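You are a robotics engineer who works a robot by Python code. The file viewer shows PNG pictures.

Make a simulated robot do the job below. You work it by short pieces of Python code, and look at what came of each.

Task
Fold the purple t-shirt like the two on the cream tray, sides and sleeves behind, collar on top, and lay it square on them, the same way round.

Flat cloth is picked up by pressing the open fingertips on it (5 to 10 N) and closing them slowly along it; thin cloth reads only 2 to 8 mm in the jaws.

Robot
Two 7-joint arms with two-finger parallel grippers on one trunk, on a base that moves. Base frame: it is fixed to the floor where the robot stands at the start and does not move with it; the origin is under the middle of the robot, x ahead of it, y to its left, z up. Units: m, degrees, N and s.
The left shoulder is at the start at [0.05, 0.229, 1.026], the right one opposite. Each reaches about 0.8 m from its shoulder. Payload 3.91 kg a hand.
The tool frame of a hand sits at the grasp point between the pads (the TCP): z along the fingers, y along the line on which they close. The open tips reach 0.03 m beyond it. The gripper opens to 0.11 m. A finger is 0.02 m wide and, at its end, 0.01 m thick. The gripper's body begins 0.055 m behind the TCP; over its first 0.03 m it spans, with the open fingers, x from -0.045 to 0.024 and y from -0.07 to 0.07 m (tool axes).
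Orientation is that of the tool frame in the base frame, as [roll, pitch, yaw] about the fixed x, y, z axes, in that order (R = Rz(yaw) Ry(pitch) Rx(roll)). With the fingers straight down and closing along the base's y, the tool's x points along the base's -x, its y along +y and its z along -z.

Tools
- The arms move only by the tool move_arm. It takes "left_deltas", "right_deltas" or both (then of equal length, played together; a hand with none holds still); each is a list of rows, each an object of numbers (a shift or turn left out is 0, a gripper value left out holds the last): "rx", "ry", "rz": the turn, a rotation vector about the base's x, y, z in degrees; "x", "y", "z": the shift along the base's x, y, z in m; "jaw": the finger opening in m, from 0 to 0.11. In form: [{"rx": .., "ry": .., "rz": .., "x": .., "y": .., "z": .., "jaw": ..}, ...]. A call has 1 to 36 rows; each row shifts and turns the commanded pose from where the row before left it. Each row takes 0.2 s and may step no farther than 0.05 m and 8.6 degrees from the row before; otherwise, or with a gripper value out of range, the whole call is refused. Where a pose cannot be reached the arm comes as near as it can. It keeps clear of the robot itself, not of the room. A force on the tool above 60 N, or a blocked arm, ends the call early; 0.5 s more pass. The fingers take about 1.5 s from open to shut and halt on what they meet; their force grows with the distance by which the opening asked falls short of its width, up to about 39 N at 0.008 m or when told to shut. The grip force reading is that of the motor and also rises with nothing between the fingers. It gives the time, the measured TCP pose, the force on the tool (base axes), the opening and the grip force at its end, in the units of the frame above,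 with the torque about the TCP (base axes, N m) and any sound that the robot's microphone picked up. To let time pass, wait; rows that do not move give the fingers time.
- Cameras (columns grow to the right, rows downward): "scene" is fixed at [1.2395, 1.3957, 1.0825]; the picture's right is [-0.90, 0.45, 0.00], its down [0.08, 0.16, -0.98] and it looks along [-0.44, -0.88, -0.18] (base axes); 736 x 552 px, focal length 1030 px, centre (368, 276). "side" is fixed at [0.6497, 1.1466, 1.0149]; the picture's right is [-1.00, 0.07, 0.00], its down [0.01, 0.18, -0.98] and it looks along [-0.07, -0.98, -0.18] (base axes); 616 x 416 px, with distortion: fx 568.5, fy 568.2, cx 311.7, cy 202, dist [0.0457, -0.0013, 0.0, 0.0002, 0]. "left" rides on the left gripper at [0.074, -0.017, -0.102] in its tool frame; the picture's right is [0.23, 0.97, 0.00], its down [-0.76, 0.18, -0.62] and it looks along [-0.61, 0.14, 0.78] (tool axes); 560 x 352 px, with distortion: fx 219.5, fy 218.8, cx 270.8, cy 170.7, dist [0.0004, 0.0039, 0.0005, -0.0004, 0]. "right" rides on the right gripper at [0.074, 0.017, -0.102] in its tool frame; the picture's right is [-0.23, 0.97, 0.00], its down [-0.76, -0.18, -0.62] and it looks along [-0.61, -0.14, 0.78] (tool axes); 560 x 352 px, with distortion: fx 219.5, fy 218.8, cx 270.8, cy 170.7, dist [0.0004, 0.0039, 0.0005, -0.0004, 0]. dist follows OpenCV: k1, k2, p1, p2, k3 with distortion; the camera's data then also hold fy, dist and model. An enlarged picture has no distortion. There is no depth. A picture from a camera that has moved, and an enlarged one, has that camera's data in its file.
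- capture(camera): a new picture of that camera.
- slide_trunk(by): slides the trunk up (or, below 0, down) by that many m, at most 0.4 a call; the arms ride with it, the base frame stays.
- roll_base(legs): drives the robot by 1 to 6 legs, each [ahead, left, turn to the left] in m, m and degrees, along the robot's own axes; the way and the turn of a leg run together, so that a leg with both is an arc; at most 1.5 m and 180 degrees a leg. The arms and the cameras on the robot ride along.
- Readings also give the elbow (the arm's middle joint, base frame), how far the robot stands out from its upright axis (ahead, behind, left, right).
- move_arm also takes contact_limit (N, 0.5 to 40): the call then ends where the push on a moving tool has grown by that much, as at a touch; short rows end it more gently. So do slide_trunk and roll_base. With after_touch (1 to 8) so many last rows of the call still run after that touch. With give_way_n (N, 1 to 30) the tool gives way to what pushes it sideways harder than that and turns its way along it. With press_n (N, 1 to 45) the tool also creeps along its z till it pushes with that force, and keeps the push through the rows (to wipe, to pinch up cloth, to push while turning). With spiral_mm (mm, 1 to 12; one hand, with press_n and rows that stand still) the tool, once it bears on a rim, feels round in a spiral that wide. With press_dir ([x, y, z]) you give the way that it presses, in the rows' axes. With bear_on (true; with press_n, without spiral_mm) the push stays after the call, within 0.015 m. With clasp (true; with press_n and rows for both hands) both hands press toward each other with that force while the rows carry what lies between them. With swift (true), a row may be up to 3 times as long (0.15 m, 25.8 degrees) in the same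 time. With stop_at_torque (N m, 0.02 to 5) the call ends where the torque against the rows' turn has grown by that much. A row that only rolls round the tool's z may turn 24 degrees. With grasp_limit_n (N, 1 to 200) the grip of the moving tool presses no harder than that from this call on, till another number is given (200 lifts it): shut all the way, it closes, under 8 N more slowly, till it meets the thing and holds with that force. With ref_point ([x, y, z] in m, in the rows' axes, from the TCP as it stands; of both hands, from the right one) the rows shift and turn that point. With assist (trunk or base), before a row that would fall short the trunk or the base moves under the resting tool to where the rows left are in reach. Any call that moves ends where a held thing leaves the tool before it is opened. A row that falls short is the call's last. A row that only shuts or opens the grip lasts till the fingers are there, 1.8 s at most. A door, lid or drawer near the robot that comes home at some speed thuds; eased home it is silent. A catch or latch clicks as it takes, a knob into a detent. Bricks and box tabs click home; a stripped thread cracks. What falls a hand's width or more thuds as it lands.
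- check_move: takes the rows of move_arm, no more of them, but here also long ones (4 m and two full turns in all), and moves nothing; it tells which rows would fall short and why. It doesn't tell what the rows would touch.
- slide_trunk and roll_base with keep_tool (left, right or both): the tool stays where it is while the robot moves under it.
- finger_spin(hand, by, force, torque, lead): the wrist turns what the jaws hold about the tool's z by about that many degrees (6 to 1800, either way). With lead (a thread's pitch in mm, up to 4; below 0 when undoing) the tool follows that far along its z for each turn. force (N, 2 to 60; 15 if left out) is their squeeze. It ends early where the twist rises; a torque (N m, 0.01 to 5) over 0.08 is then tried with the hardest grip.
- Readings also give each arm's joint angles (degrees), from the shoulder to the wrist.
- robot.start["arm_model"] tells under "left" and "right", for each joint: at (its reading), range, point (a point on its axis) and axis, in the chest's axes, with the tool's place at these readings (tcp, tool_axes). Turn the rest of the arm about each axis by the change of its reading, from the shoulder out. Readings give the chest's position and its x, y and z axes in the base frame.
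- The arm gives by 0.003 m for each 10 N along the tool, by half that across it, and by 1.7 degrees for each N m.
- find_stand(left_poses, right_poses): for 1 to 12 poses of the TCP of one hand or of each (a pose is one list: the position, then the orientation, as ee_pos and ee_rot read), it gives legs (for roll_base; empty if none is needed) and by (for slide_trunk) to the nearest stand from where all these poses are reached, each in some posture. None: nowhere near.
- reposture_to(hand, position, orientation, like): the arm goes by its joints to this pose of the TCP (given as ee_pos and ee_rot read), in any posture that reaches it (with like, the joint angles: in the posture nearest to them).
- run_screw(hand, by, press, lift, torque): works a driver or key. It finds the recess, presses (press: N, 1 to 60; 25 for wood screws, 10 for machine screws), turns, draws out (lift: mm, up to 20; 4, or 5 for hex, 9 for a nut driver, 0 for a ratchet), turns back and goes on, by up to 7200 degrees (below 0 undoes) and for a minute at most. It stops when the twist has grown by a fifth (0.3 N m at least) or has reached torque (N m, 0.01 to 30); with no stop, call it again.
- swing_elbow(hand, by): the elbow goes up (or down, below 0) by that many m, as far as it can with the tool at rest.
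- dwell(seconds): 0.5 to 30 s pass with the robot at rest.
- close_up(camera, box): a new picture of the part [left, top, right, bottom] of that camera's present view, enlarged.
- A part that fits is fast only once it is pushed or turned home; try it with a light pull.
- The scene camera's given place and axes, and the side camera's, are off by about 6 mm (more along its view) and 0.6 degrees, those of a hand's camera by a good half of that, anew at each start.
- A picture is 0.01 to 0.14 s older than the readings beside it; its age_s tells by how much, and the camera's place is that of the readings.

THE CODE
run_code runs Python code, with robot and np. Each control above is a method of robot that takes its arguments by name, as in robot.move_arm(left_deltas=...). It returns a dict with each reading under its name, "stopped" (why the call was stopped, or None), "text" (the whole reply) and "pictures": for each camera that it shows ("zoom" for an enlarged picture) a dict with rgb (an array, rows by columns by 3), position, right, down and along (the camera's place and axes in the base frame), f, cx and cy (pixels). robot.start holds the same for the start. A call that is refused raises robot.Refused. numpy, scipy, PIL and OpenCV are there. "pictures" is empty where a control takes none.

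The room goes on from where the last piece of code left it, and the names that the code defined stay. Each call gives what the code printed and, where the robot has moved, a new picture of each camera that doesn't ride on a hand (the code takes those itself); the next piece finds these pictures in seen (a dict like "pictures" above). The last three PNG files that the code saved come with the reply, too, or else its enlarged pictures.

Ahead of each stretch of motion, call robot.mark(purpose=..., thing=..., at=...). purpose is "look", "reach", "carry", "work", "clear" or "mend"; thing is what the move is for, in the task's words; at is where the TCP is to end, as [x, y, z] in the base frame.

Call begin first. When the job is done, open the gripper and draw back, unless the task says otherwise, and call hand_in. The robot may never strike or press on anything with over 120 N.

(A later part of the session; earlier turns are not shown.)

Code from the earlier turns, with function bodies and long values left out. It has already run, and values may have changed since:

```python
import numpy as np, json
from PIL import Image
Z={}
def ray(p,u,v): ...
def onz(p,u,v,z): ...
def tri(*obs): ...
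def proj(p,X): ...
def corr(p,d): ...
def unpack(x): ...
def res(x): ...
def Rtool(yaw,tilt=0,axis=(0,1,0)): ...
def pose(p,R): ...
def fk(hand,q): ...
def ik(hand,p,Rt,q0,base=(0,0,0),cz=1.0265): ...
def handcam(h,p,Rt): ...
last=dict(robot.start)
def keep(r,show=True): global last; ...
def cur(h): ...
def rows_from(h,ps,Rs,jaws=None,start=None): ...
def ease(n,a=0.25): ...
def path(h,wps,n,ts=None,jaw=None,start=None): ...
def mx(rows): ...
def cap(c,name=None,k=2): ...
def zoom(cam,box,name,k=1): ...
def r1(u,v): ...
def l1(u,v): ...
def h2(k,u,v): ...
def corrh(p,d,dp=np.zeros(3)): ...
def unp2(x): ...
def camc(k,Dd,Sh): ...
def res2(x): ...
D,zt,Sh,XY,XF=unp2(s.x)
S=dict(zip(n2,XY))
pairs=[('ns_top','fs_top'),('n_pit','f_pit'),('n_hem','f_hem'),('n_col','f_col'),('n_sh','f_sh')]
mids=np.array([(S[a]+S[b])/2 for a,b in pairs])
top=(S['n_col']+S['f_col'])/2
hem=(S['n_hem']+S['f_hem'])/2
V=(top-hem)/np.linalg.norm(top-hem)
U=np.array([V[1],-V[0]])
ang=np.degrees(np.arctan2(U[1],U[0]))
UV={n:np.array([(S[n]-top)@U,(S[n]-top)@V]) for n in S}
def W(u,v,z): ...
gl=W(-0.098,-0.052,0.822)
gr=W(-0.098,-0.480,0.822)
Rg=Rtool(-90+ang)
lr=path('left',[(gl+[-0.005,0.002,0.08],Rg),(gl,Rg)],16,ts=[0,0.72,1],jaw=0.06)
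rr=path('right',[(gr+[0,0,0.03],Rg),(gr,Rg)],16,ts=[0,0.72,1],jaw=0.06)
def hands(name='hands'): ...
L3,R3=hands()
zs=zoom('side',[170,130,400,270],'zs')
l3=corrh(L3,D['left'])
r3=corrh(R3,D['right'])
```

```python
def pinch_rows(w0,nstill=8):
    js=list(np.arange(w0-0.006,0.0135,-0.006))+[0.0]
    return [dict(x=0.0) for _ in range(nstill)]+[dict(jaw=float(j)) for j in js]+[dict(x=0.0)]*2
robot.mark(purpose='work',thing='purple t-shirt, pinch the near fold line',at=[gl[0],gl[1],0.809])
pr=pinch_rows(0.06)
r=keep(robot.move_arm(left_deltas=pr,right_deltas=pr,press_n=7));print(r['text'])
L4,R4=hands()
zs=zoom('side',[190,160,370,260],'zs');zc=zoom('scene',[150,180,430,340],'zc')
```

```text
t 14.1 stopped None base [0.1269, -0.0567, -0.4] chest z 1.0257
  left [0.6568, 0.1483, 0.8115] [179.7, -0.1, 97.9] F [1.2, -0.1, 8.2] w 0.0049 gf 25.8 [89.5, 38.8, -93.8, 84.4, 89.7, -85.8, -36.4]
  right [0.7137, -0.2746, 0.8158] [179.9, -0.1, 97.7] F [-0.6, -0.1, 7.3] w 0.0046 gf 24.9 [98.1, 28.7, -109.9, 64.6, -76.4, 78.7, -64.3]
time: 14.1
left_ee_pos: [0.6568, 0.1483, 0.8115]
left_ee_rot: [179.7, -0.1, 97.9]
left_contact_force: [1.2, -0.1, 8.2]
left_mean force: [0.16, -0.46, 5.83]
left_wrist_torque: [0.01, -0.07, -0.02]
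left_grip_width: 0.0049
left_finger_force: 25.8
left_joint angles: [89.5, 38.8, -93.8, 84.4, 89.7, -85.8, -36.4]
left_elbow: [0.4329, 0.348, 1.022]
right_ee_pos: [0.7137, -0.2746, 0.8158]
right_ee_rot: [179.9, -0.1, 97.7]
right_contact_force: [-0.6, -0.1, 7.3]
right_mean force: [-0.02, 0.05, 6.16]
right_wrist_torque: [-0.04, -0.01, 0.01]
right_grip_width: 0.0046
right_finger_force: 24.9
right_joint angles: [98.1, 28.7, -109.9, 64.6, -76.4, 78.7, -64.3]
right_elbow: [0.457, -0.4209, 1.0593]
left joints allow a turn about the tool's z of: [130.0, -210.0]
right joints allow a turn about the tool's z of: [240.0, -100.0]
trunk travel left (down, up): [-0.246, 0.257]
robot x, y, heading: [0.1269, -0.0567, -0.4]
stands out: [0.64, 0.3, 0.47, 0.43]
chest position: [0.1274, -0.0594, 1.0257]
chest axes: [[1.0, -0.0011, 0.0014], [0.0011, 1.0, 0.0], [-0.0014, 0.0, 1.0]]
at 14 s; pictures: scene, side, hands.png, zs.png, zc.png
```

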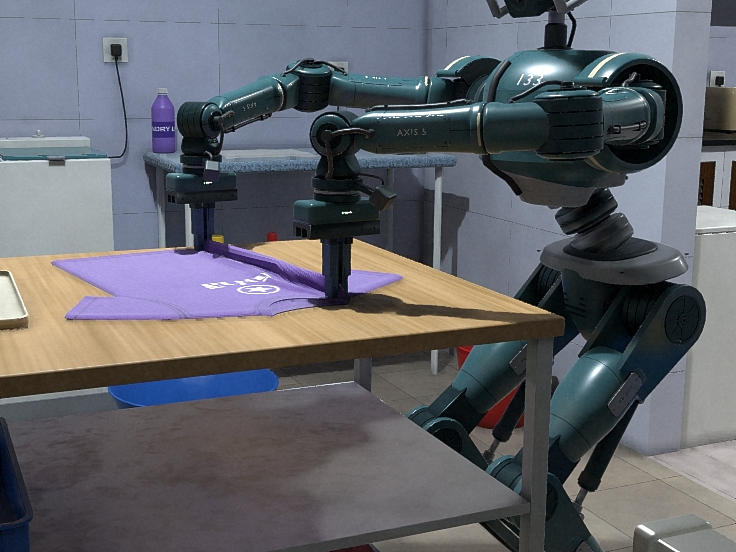

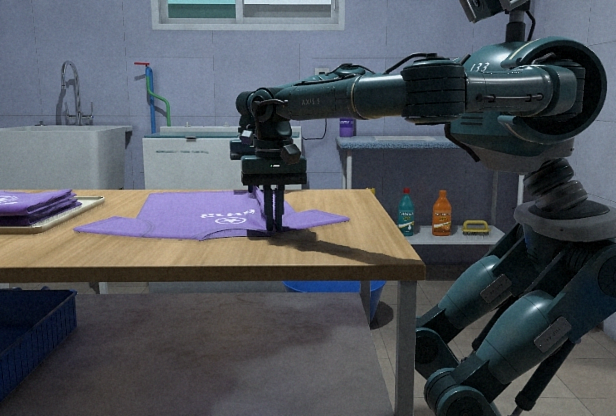

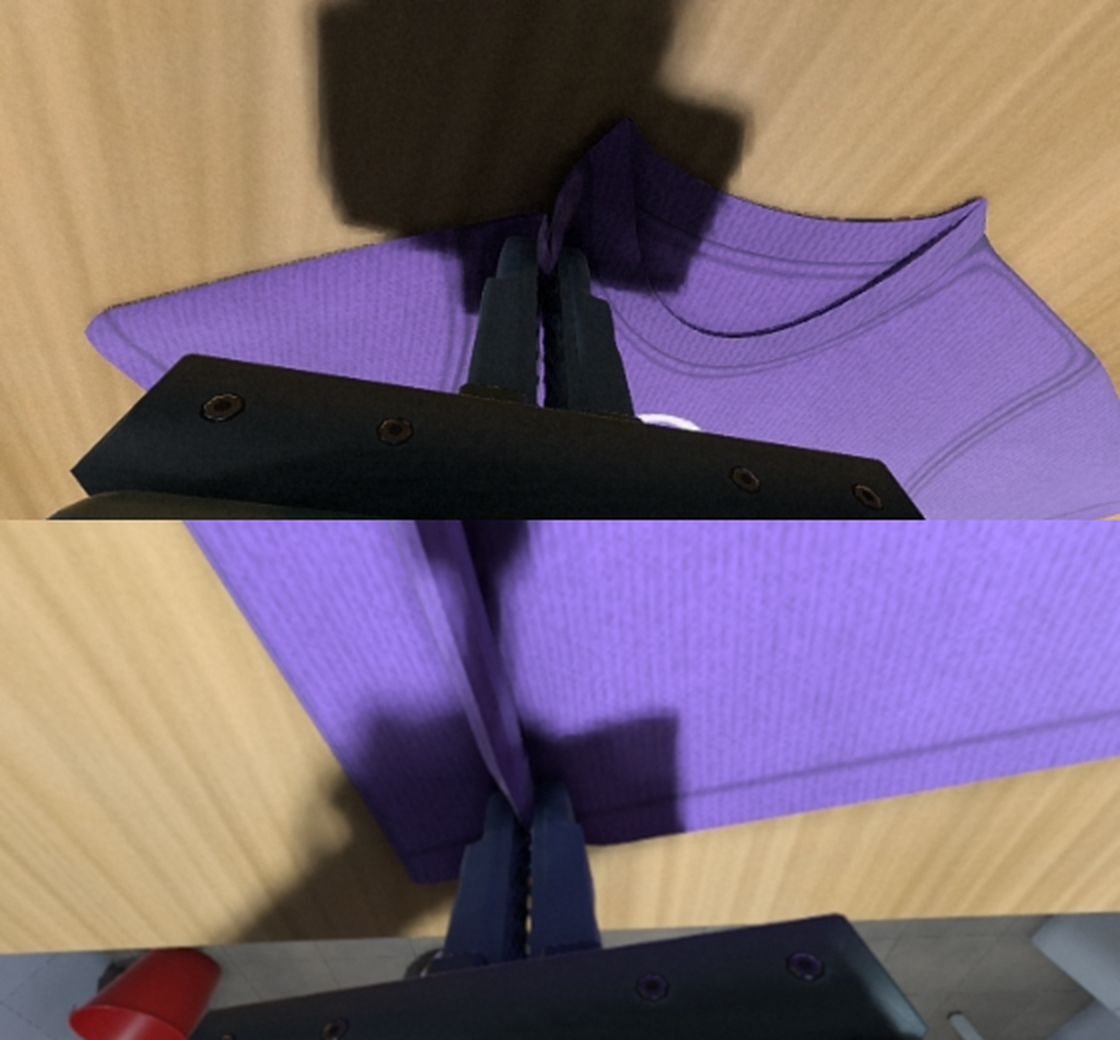

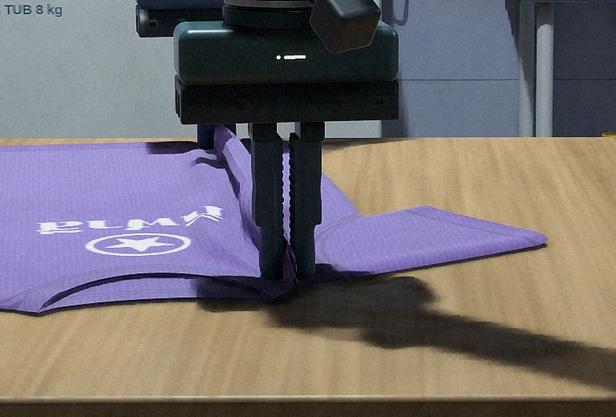

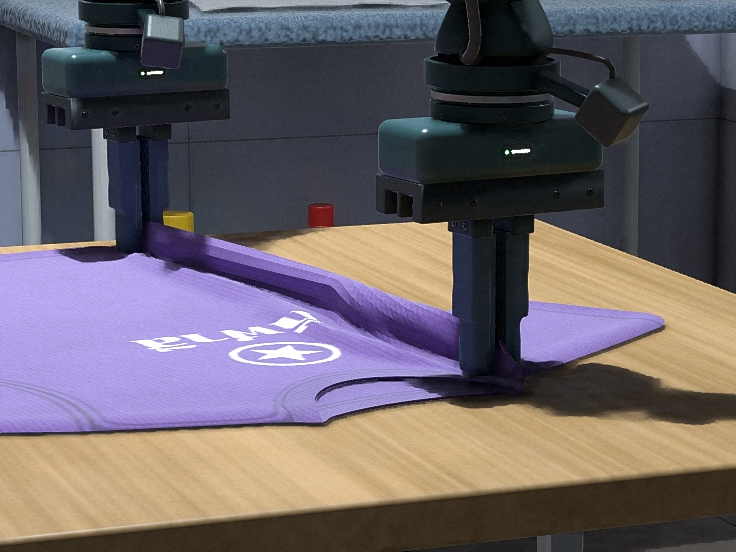

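```python
l4=corrh(L4,D['left']);r4=corrh(R4,D['right'])
def uv(X): return np.array([(X[:2]-top)@U,(X[:2]-top)@V])
print('n_col',uv(onz(l4,628/2,118/2,zt+.004)),'f_col',uv(onz(l4,986/2,198/2,zt+.004)),'ns_top',uv(onz(l4,86/2,325/2,zt+.004)))
print('n_hem',uv(onz(r4,416/2,(884-520)/2,zt+.005)))
pL,RL=cur('left');pR,RR=cur('right');print('span',np.linalg.norm(pL-pR))
SP=np.linalg.norm((pL-pR)[:2])
def pair(cx,cy,a,z,tilt,sp):
    # cx,cy: middle of the two fingertips' line; a: turn of the line; z: height of the tips; tilt: + = fingers point to +x
    u=np.array([np.cos(np.radians(a)),np.sin(np.radians(a)),0]);v=np.array([-u[1],u[0],0])
    Rr=Rtool(-90+a,-tilt,v);c=np.array([cx,cy,z])-Rr.apply([0,0,0.03])
    return (c+v*sp/2,Rr),(c-v*sp/2+[0,0,0.003],Rr)
c0=(pL+pR)/2;print(c0)
w1=pair(0.690,-0.055,5,0.781+0.09,8,SP+0.002);w2=pair(0.700,-0.045,1,0.781+0.19,20,SP+0.003)
lr=path('left',[w1[0],w2[0]],14);rr=path('right',[w1[1],w2[1]],14)
print(mx(lr),mx(rr));print(robot.check_move(left_deltas=lr,right_deltas=rr)['text'])
```

```text
n_col [-0.0845 -0.0033] f_col [ 0.0306 -0.0003] ns_top [-0.2555 -0.1141]
n_hem [-0.1535 -0.5037]
span 0.42673236343169474
[ 0.6853 -0.0632  0.8136]
(np.float64(0.0178), np.float64(2.2)) (np.float64(0.0176), np.float64(2.2))
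every row is in reach
at 14 s; pictures: scene, side
```

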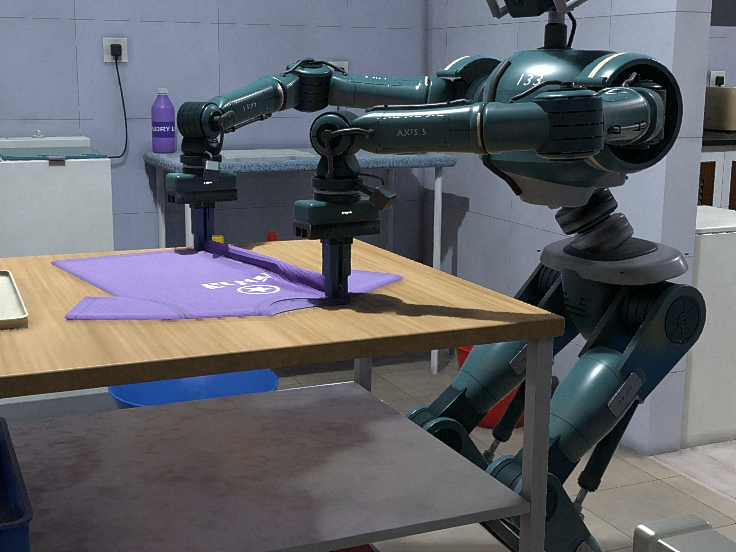

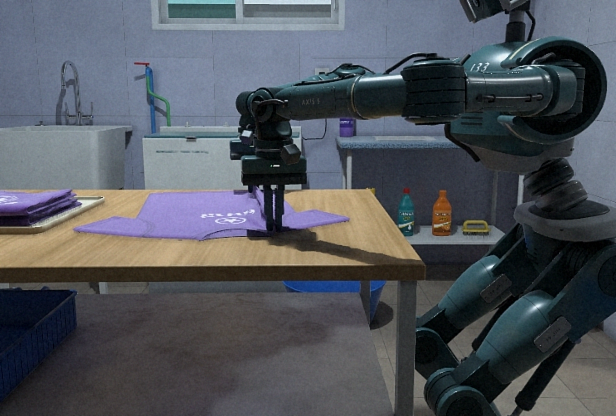

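```python
w1=pair(0.700,-0.057,5,0.781+0.09,8,SP+0.002);w2=pair(0.715,-0.045,1,0.781+0.178,20,SP+0.003)
lr=path('left',[w1[0],w2[0]],14);rr=path('right',[w1[1],w2[1]],14)
robot.mark(purpose='work',thing='purple t-shirt, fold the near side and sleeve behind',at=w2[0][0].tolist())
r=keep(robot.move_arm(left_deltas=lr,right_deltas=rr))
L5,R5=hands()
zs=zoom('side',[100,70,400,270],'zs');zc=zoom('scene',[40,60,440,360],'zc')
```

```text
t 17.3 stopped None base [0.1269, -0.0567, -0.4] chest z 1.0263
  left [0.6999, 0.1706, 0.982] [160.4, -0.1, 91.0] F [-1.4, -0.2, -1.4] w 0.0046 gf 25.9 [103.8, 41.6, -86.1, 84.9, 85.4, -90.0, -45.8]
  right [0.7084, -0.2603, 0.9857] [160.1, -0.2, 91.3] F [-0.1, 0.9, 0.0] w 0.0042 gf 24.1 [116.9, 36.0, -106.2, 82.2, -82.2, 78.5, -46.7]
at 18 s; pictures: scene, side, hands.png, zs.png, zc.png
```

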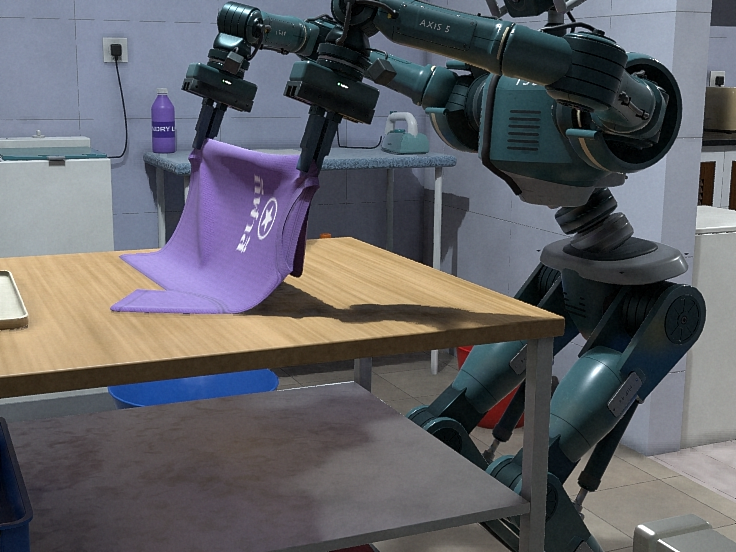

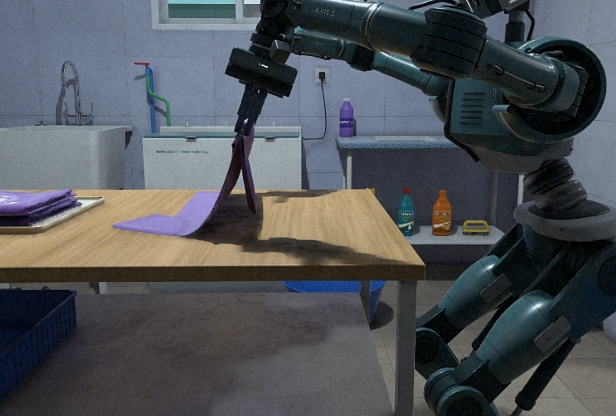

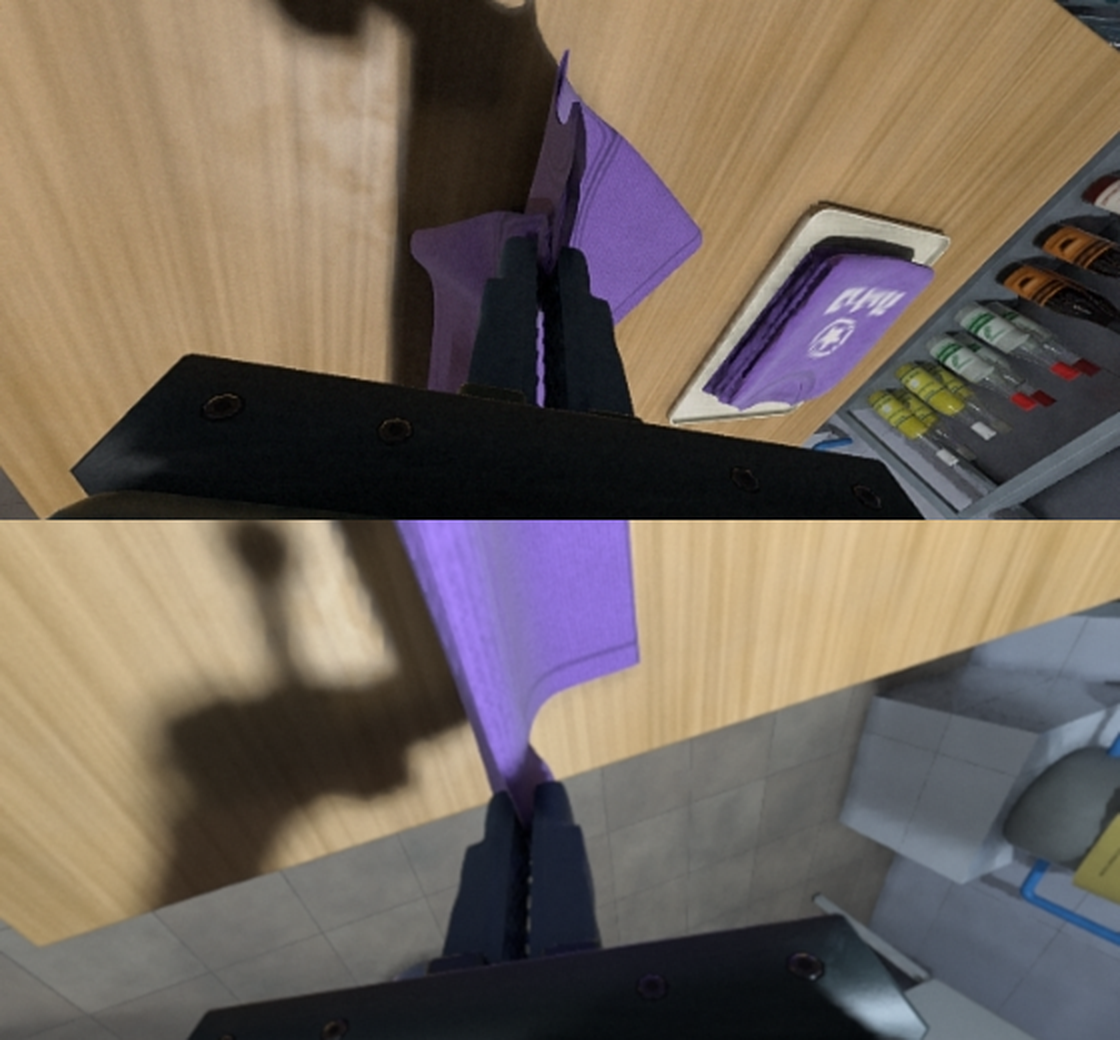

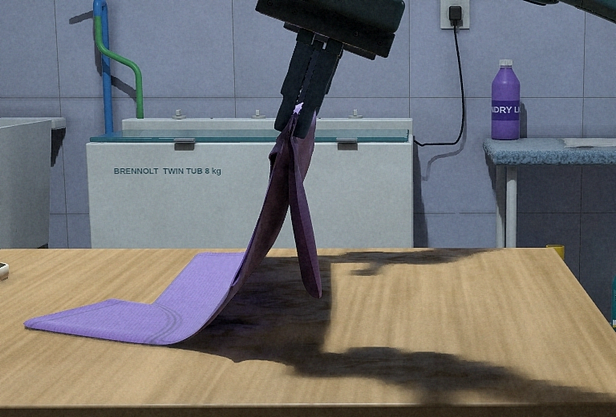

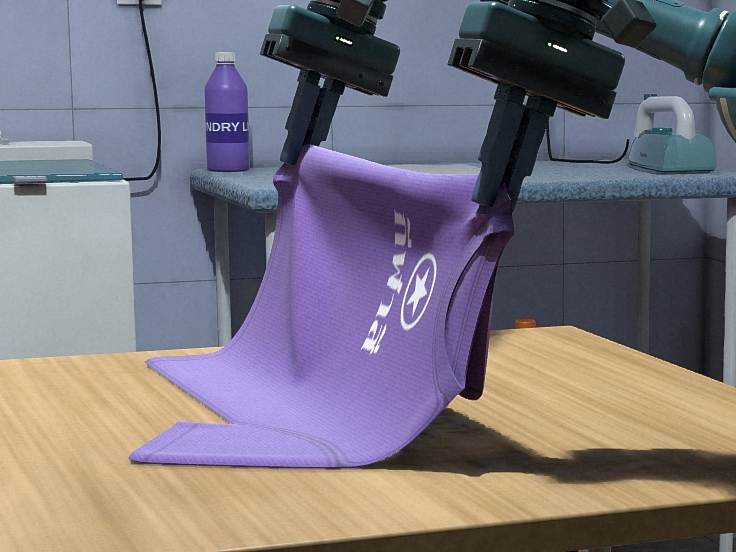

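```python
Z['st3']=zoom('left',[330,90,490,220],'st3',2)
ws=[pair(0.690,-0.040,0.5,0.781+0.147,23,SP+0.004),pair(0.640,-0.030,0,0.781+0.110,30,SP+0.004),pair(0.590,-0.025,0,0.781+0.062,36,SP+0.004)]
lr=path('left',[w[0] for w in ws],14,ts=[0,0.24,0.6,1]);rr=path('right',[w[1] for w in ws],14,ts=[0,0.24,0.6,1])
print(robot.check_move(left_deltas=lr,right_deltas=rr)['text'])
robot.mark(purpose='work',thing='purple t-shirt, fold the near side and sleeve behind',at=ws[-1][0][0].tolist())
r=keep(robot.move_arm(left_deltas=lr,right_deltas=rr))
L6,R6=hands()
zs=zoom('side',[110,120,390,270],'zs')
```

```text
every row is in reach
t 20.9 stopped None base [0.1269, -0.0567, -0.4] chest z 1.0263
  left [0.5733, 0.1895, 0.867] [144.2, 0.1, 90.0] F [-1.9, 0.3, -2.0] w 0.0046 gf 25.3 [91.7, 68.4, -93.0, 132.1, 56.5, -73.7, -20.9]
  right [0.5725, -0.2403, 0.8699] [144.1, 0.1, 89.7] F [-0.3, 1.1, 0.1] w 0.0042 gf 24.0 [113.1, 50.7, -116.1, 131.6, -121.5, 70.2, -1.3]
at 22 s; pictures: scene, side, st3.png, hands.png, zs.png
```

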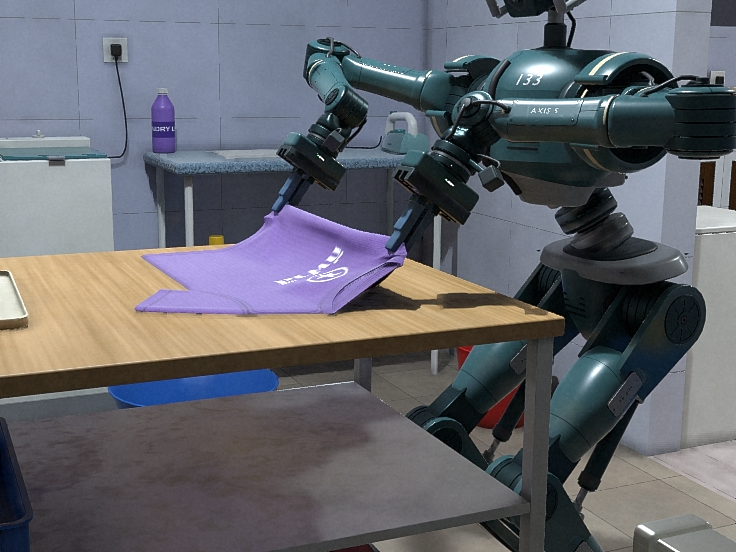

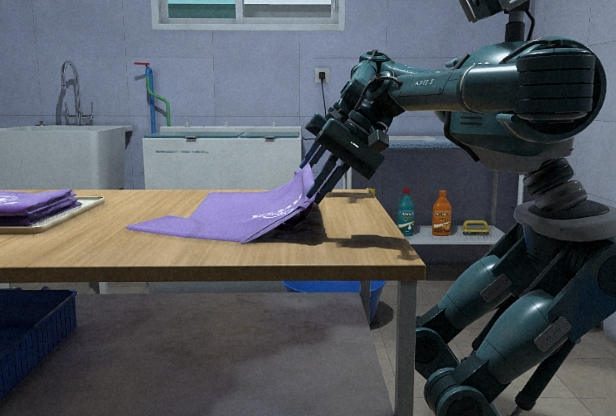

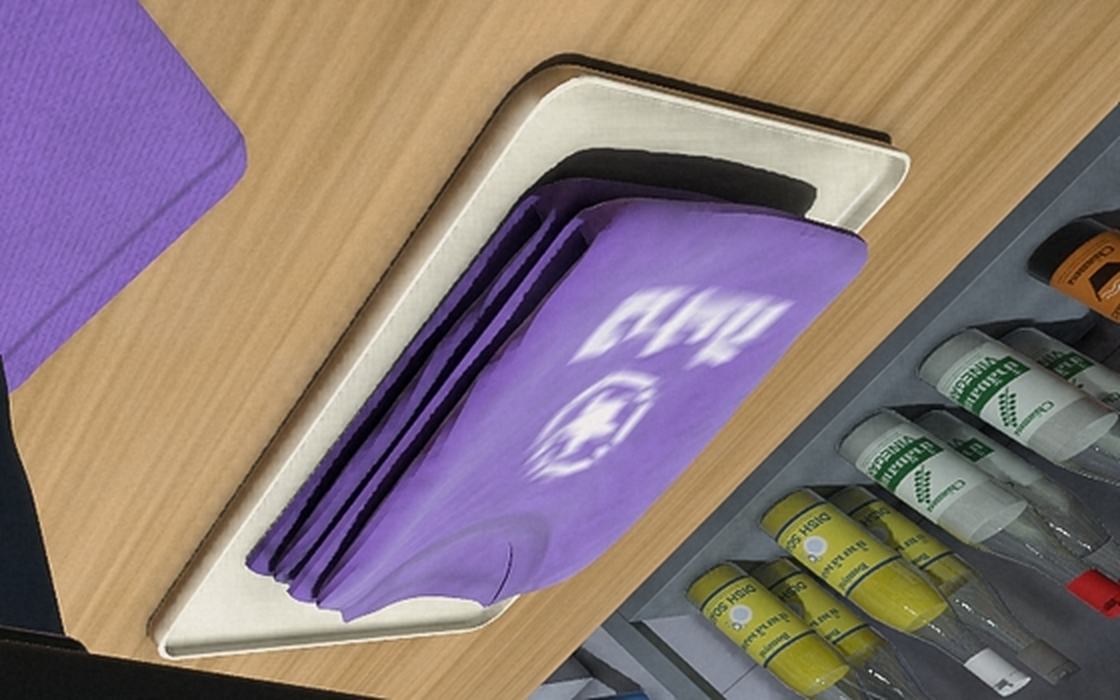

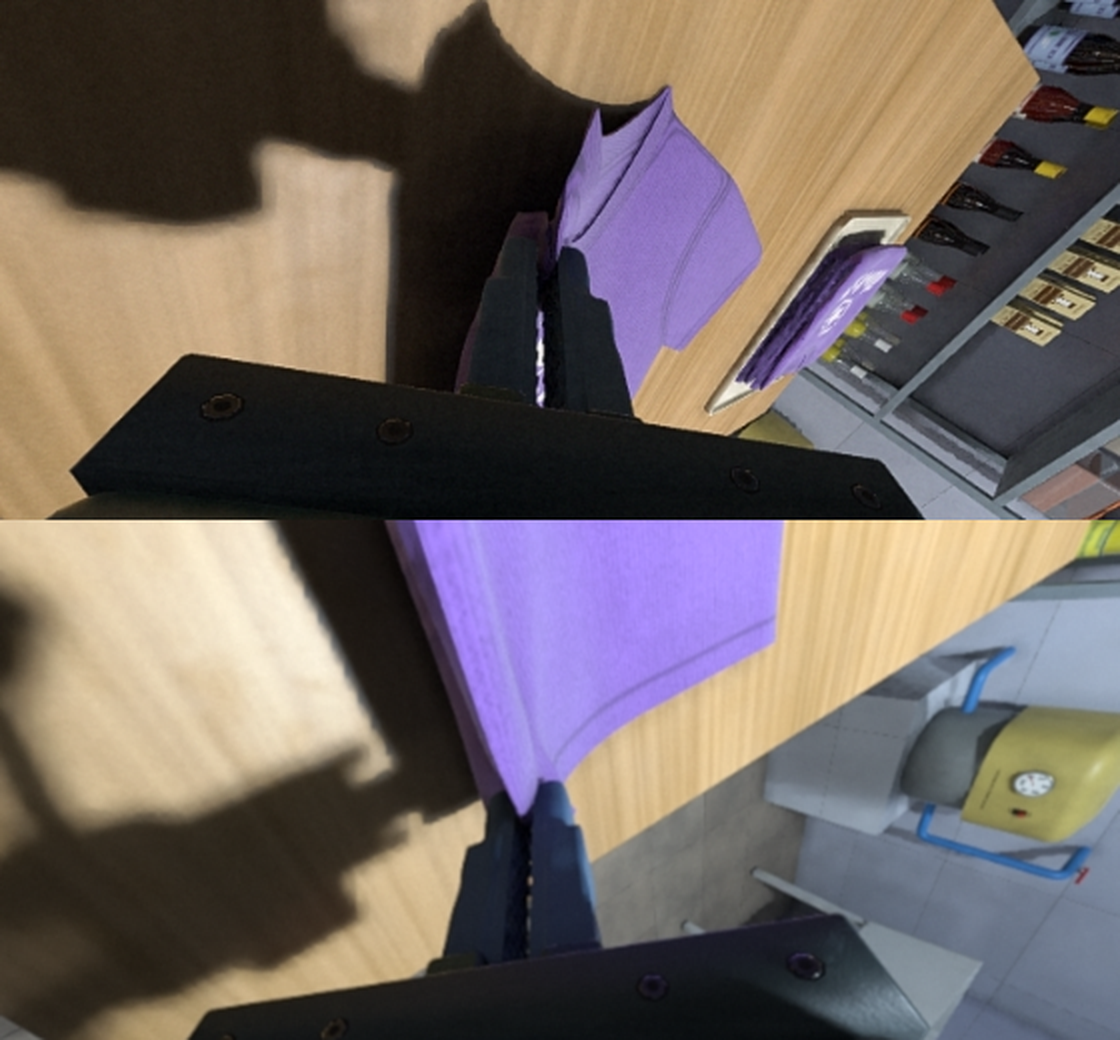

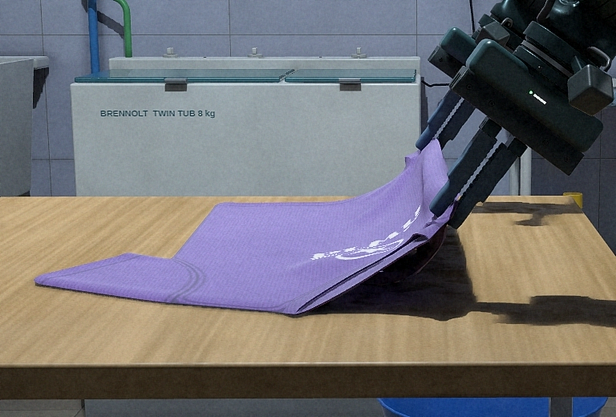

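```python
for tl in (36,32,28,24):
    ws=[pair(0.556,-0.023,0,0.781+0.032,(36+tl)/2,SP+0.004),pair(0.522,-0.022,0,0.781+0.014,tl,SP+0.004)]
    lr=path('left',[w[0] for w in ws],9);rr=path('right',[w[1] for w in ws],9)
    print(tl,robot.check_move(left_deltas=lr,right_deltas=rr)['text'])
    for h,w in zip(('left','right'),ws[-1]): print('   ',ik(h,w[0],w[1],np.array(last[h+'_joint angles']),(0.127,-0.059,0))[0])
```

```text
36 left hand would fall short: row 8 (row 8: joint 4 at its end (1 is at the shoulder); short by 0.004 m and 0.0 degrees; the last pose is in reach with the trunk moved by 0.05 m; with assist the robot looks for a place from which the rows are in reach)
    [ 63.008   74.3278 -75.4345 142.      43.5215 -75.6053 -18.3916]
    [  84.0335   55.4706  -97.1411  142.     -137.1319   84.7757    0.4603]
32 every row is in reach
    [ 80.9715  74.4539 -92.1276 142.      49.4851 -74.5134 -16.4914]
    [ 107.7532   51.8341 -119.6828  141.8137 -128.9697   73.6723    8.1918]
28 every row is in reach
    [ 87.5646  73.2394 -96.7958 140.1405  55.854  -74.8253 -17.8582]
    [ 109.16     51.57   -118.9934  139.434  -122.1308   72.0972    4.4978]
24 every row is in reach
    [ 88.7553  71.8033 -96.0331 137.5228  61.9133 -76.2378 -20.3827]
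    [ 110.0481   51.1974 -118.2099  136.8297 -115.5539   71.1231    0.5701]
at 22 s; pictures: scene, side
```

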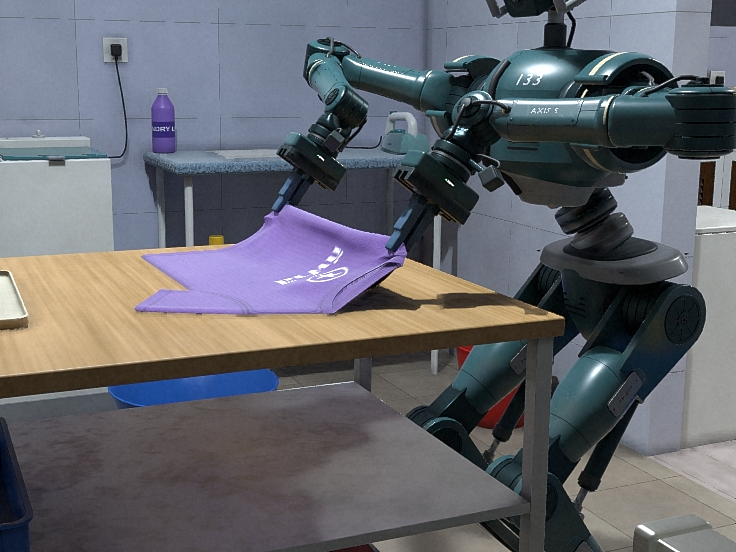

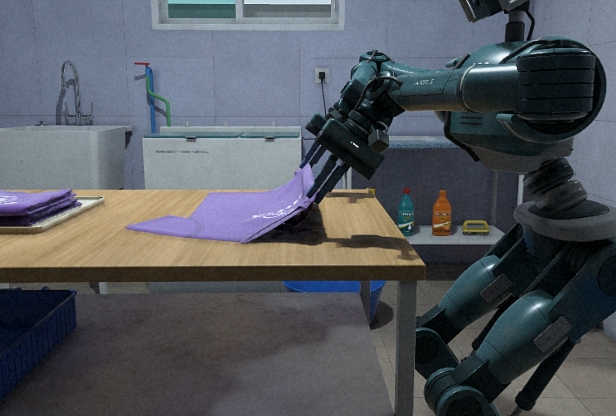

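```python
ws=[pair(0.556,-0.023,0,0.781+0.032,35,SP+0.004),pair(0.524,-0.022,0,0.781+0.014,30,SP+0.004)]
lr=path('left',[w[0] for w in ws],9);rr=path('right',[w[1] for w in ws],9)
robot.mark(purpose='work',thing='purple t-shirt, fold the near side and sleeve behind',at=ws[-1][0][0].tolist())
r=keep(robot.move_arm(left_deltas=lr,right_deltas=rr))
L7,R7=hands()
zs=zoom('side',[130,140,390,270],'zs');zc=zoom('scene',[130,180,490,350],'zc')
```

```text
t 24.2 stopped None base [0.1269, -0.0567, -0.4] chest z 1.0264
  left [0.5084, 0.1943, 0.8211] [149.6, 0.0, 89.8] F [-2.0, -0.4, -1.6] w 0.0046 gf 25.9 [87.8, 74.4, -98.4, 141.6, 52.1, -73.6, -16.6]
  right [0.5098, -0.2367, 0.8242] [149.9, 0.2, 90.1] F [-0.2, 1.3, 0.6] w 0.0042 gf 23.9 [109.0, 51.2, -119.7, 140.3, -125.3, 72.6, 6.4]
at 24 s; pictures: scene, side, hands.png, zs.png, zc.png
```

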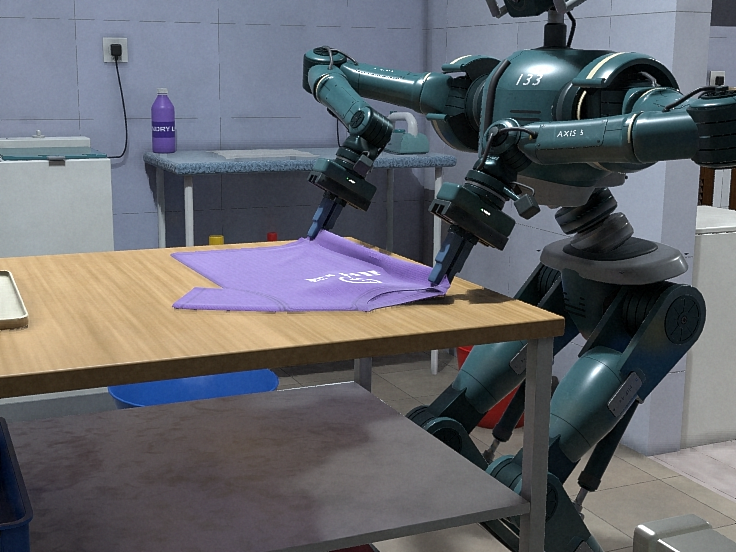

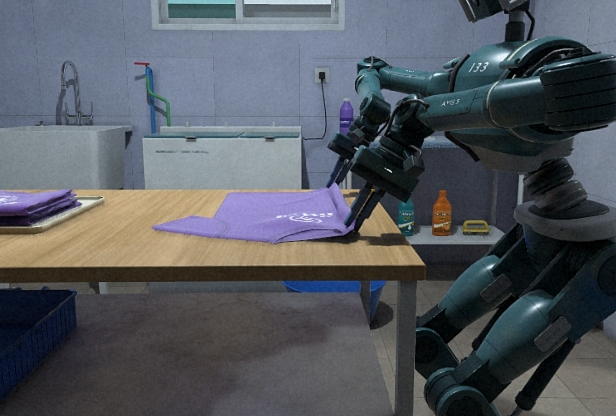

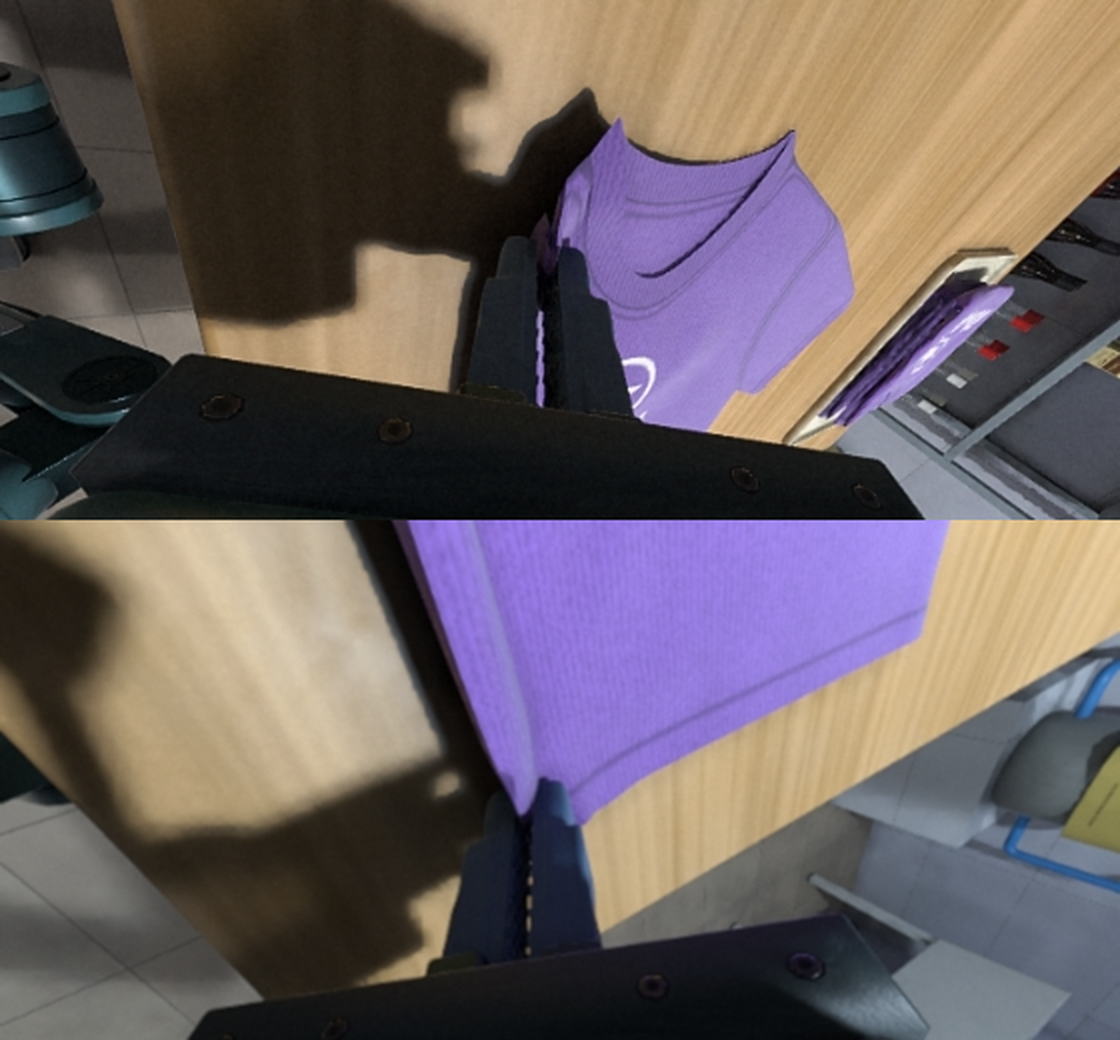

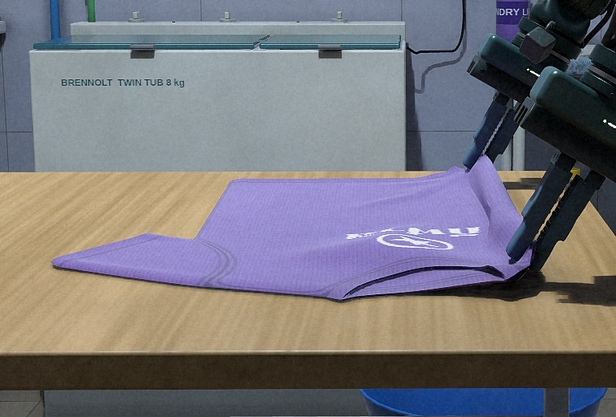

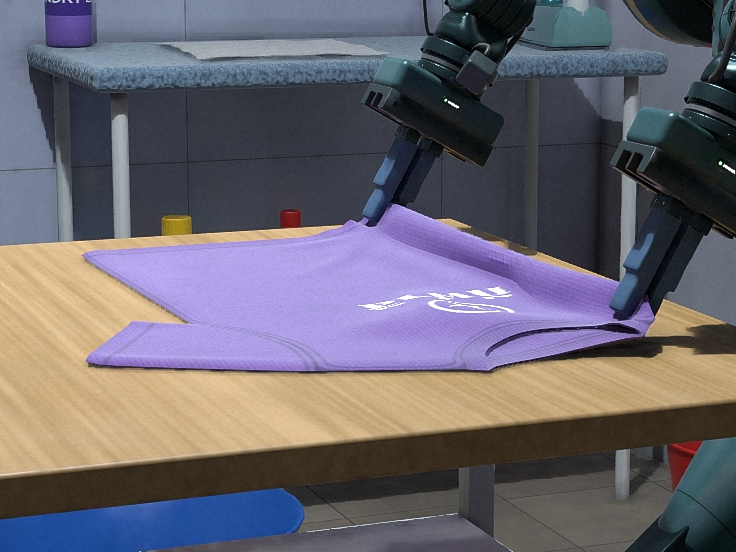

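```python
l7=corrh(L7,D['left']);r7=corrh(R7,D['right']);s7=corr(zs,D['side']);c7=corr(zc,D['scene'])
ob={'f_col':[(l7,794/2,130/2),(s7,335,298),(c7,491,369)],'fs_top':[(l7,853/2,297/2),(s7,51,261),(c7,86,360)],'fs_und':[(l7,751/2,393/2),(s7,147,235),(c7,134,321)],'f_pit':[(s7,196,240),(c7,190,323)],'f_hem':[(r7,920/2,(638-520)/2),(s7,230,180),(c7,83,254)],'star':[(s7,413,242),(c7,470,307)]}
N={}
for n,o in ob.items():
    X,e=tri(*o);N[n]=X;print(n,X,e,[onz(*k,zt+0.005)[:2] for k in o])
def fit2(A,B):
    A=np.array(A);B=np.array(B);a=A-A.mean(0);b=B-B.mean(0)
    th=np.arctan2((a[:,0]*b[:,1]-a[:,1]*b[:,0]).sum(),(a*b).sum());Rm=np.array([[np.cos(th),-np.sin(th)],[np.sin(th),np.cos(th)]])
    t=B.mean(0)-Rm@A.mean(0);return th,Rm,t,A@Rm.T+t-B
ns=['f_col','fs_top','fs_und','f_pit','f_hem']
th,Rm,t,e=fit2([UV[n] for n in ns],[N[n][:2] for n in ns]);print(np.degrees(th),t,e)
```

```text
f_col [0.6567 0.2426 0.7801] [0.0026, 0.0041, 0.0031] [array([0.6497, 0.2423]), array([0.6607, 0.2439]), array([0.6543, 0.2443])]
fs_top [0.8788 0.1186 0.7807] [0.0024, 0.0016, 0.001] [array([0.8675, 0.1225]), array([0.8803, 0.1155]), array([0.8783, 0.1175])]
fs_und [0.818  0.0168 0.7802] [0.0029, 0.0037, 0.003] [array([0.8052, 0.0237]), array([0.8211, 0.0203]), array([0.8148, 0.0141])]
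f_pit [0.7793 0.0288 0.7791] [0.0007, 0.0007] [array([0.7776, 0.0434]), array([0.7817, 0.0359])]
f_hem [ 0.7754 -0.2566  0.7835] [0.0035, 0.0013, 0.0026] [array([ 0.7879, -0.2614]), array([ 0.7764, -0.2621]), array([ 0.7737, -0.2564])]
star [0.6009 0.1051 0.7907] [0.0002, 0.0002] [array([0.599 , 0.0625]), array([0.5803, 0.0633])]
-0.20664819108545981 [0.5979 0.2432] [[-0.0009  0.0008]
 [ 0.0003 -0.0026]
 [-0.0001 -0.0012]
 [-0.0001  0.0033]
 [ 0.0008 -0.0003]]
at 24 s; pictures: none, as the robot has not moved
```

```python
top2=t.copy();ang2=np.degrees(th);U2=Rm[:,0];V2=Rm[:,1]
def W2(u,v,z): return np.array([*(top2+u*U2+v*V2),z])
gl=W2(0.098,-0.052,0.824);gr=W2(0.098,-0.480,0.827);Rg=Rtool(-90+ang2)
rel=[pair(0.521,-0.022,0,0.781+0.016,29,SP+0.003),pair(0.517,-0.022,0,0.781+0.019,28,SP+0.002),pair(0.511,-0.022,0,0.781+0.023,26,SP),pair(0.505,-0.022,0,0.781+0.030,23,SP),pair(0.503,-0.022,0,0.781+0.045,20,SP),pair(0.505,-0.022,0,0.781+0.062,17,SP)]
js=[0.016,0.028,0.038,0.044,0.048,0.05]
lr=rows_from('left',[w[0][0] for w in rel],[w[0][1] for w in rel],js);rr=rows_from('right',[w[1][0] for w in rel],[w[1][1] for w in rel],js)
print(robot.check_move(left_deltas=lr,right_deltas=rr)['text'])
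robot.mark(purpose='clear',thing='purple t-shirt, near fold',at=rel[-1][0][0].tolist())
r=keep(robot.move_arm(left_deltas=lr,right_deltas=rr))
L8,R8=hands()
zs=zoom('side',[130,140,390,270],'zs');zc=zoom('scene',[130,180,490,350],'zc')
```

```text
every row is in reach
t 26.2 stopped None base [0.1269, -0.0567, -0.4] chest z 1.0263
  left [0.4963, 0.1911, 0.8725] [163.1, 0.2, 90.2] F [-0.9, 0.3, -1.1] w 0.0513 gf 0.0 [96.4, 70.9, -90.4, 136.2, 80.3, -85.3, -24.0]
  right [0.4956, -0.2361, 0.8746] [162.9, -0.4, 90.0] F [-0.2, 0.1, 0.2] w 0.0505 gf 0.0 [116.6, 52.5, -111.7, 135.5, -96.0, 75.6, -7.2]
at 26 s; pictures: scene, side, hands.png, zs.png, zc.png
```

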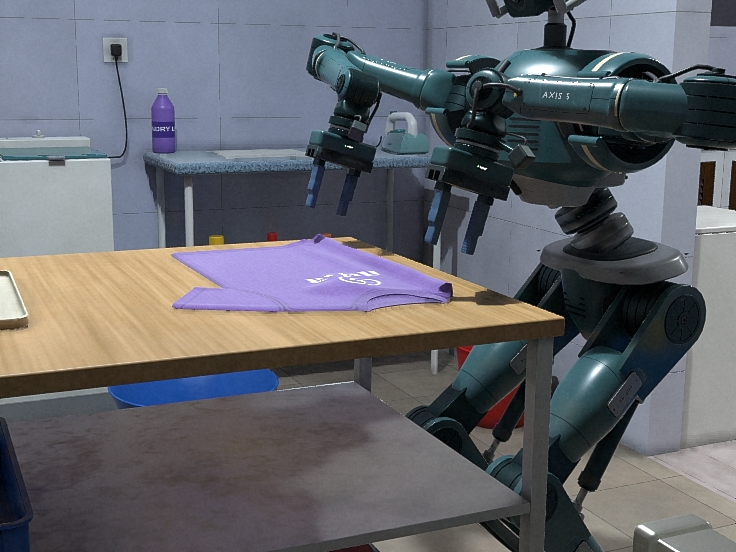

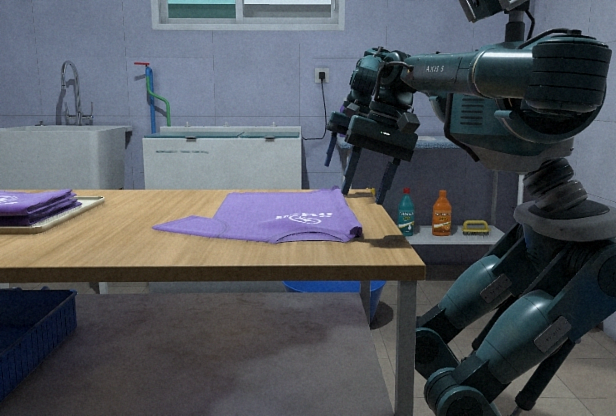

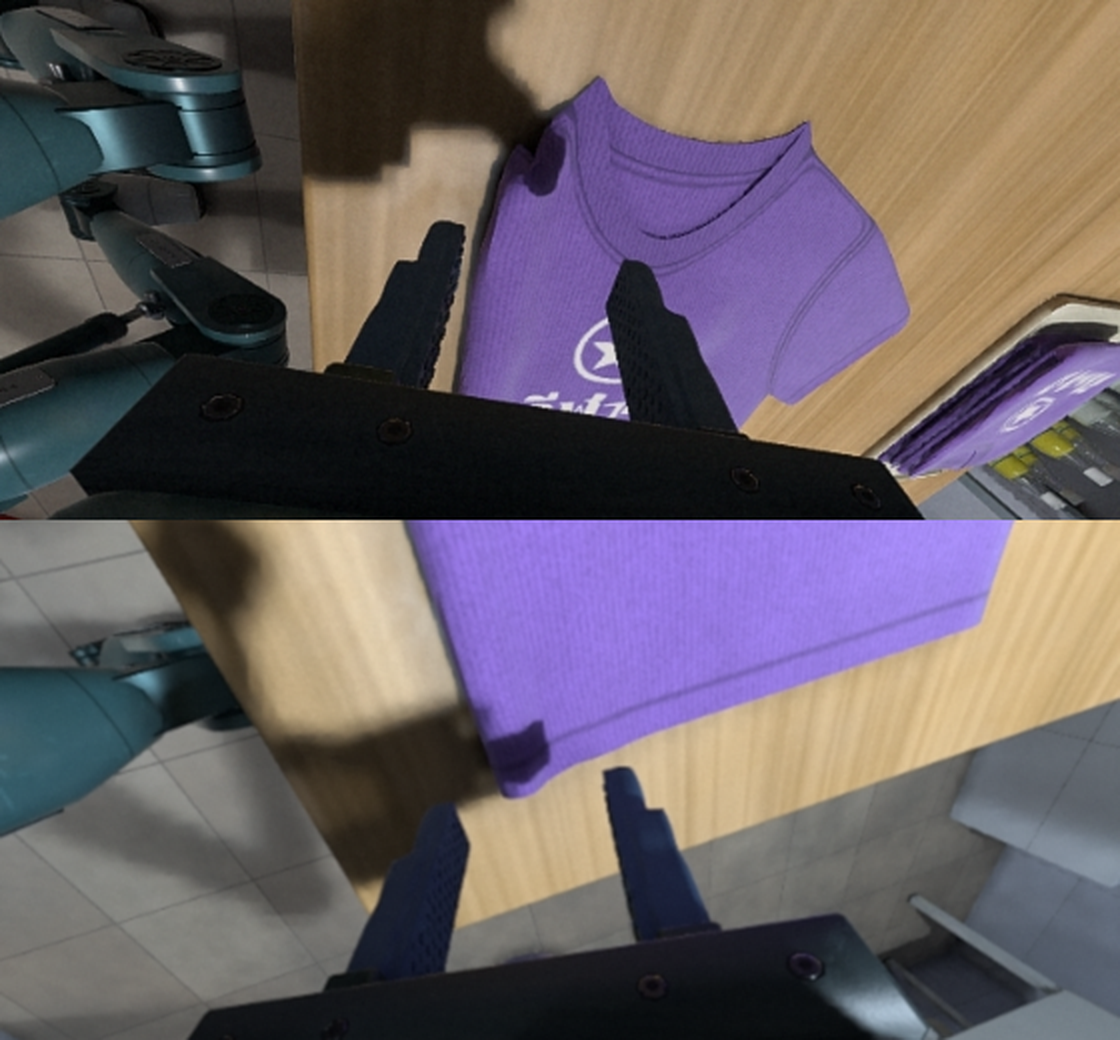

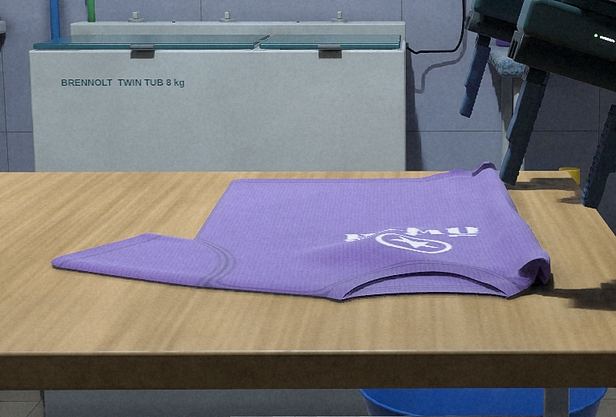

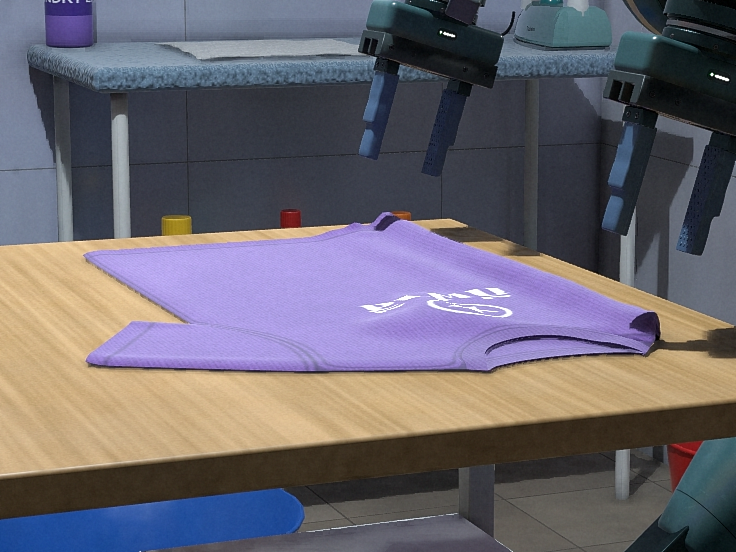

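```python
za=zoom('side',[300,175,380,250],'za');zb=zoom('left',[210,20,370,130],'zb',2);zd=zoom('right',[190,70,350,170],'zd',2)
l8=corrh(L8,D['left']);r8=corrh(R8,D['right'])
for z in(0.785,0.792):
    print(z,[onz(l8,u/2,v/2,z)[:2] for u,v in[(512,150),(490,215),(460,385)]],[onz(r8,u/2,(v-520)/2,z)[:2] for u,v in[(410,522),(480,735),(503,792)]])
print('col',onz(l8,599/2,76/2,0.782),onz(l8,808/2,122/2,0.781),'hem',onz(r8,979/2,(624-520)/2,0.782))
```

```text
0.785 [array([0.5055, 0.2099]), array([0.5009, 0.1812]), array([0.5   , 0.0736])] [array([ 0.5002, -0.1479]), array([ 0.4995, -0.2247]), array([ 0.5013, -0.2549])]
0.792 [array([0.5034, 0.2119]), array([0.499 , 0.1844]), array([0.4981, 0.081 ])] [array([ 0.4997, -0.1483]), array([ 0.4991, -0.2223]), array([ 0.5007, -0.2514])]
col [0.5358 0.2415 0.782 ] [0.6509 0.2426 0.781 ] hem [ 0.781  -0.2585  0.782 ]
at 26 s; pictures: za.png, zb.png, zd.png
```

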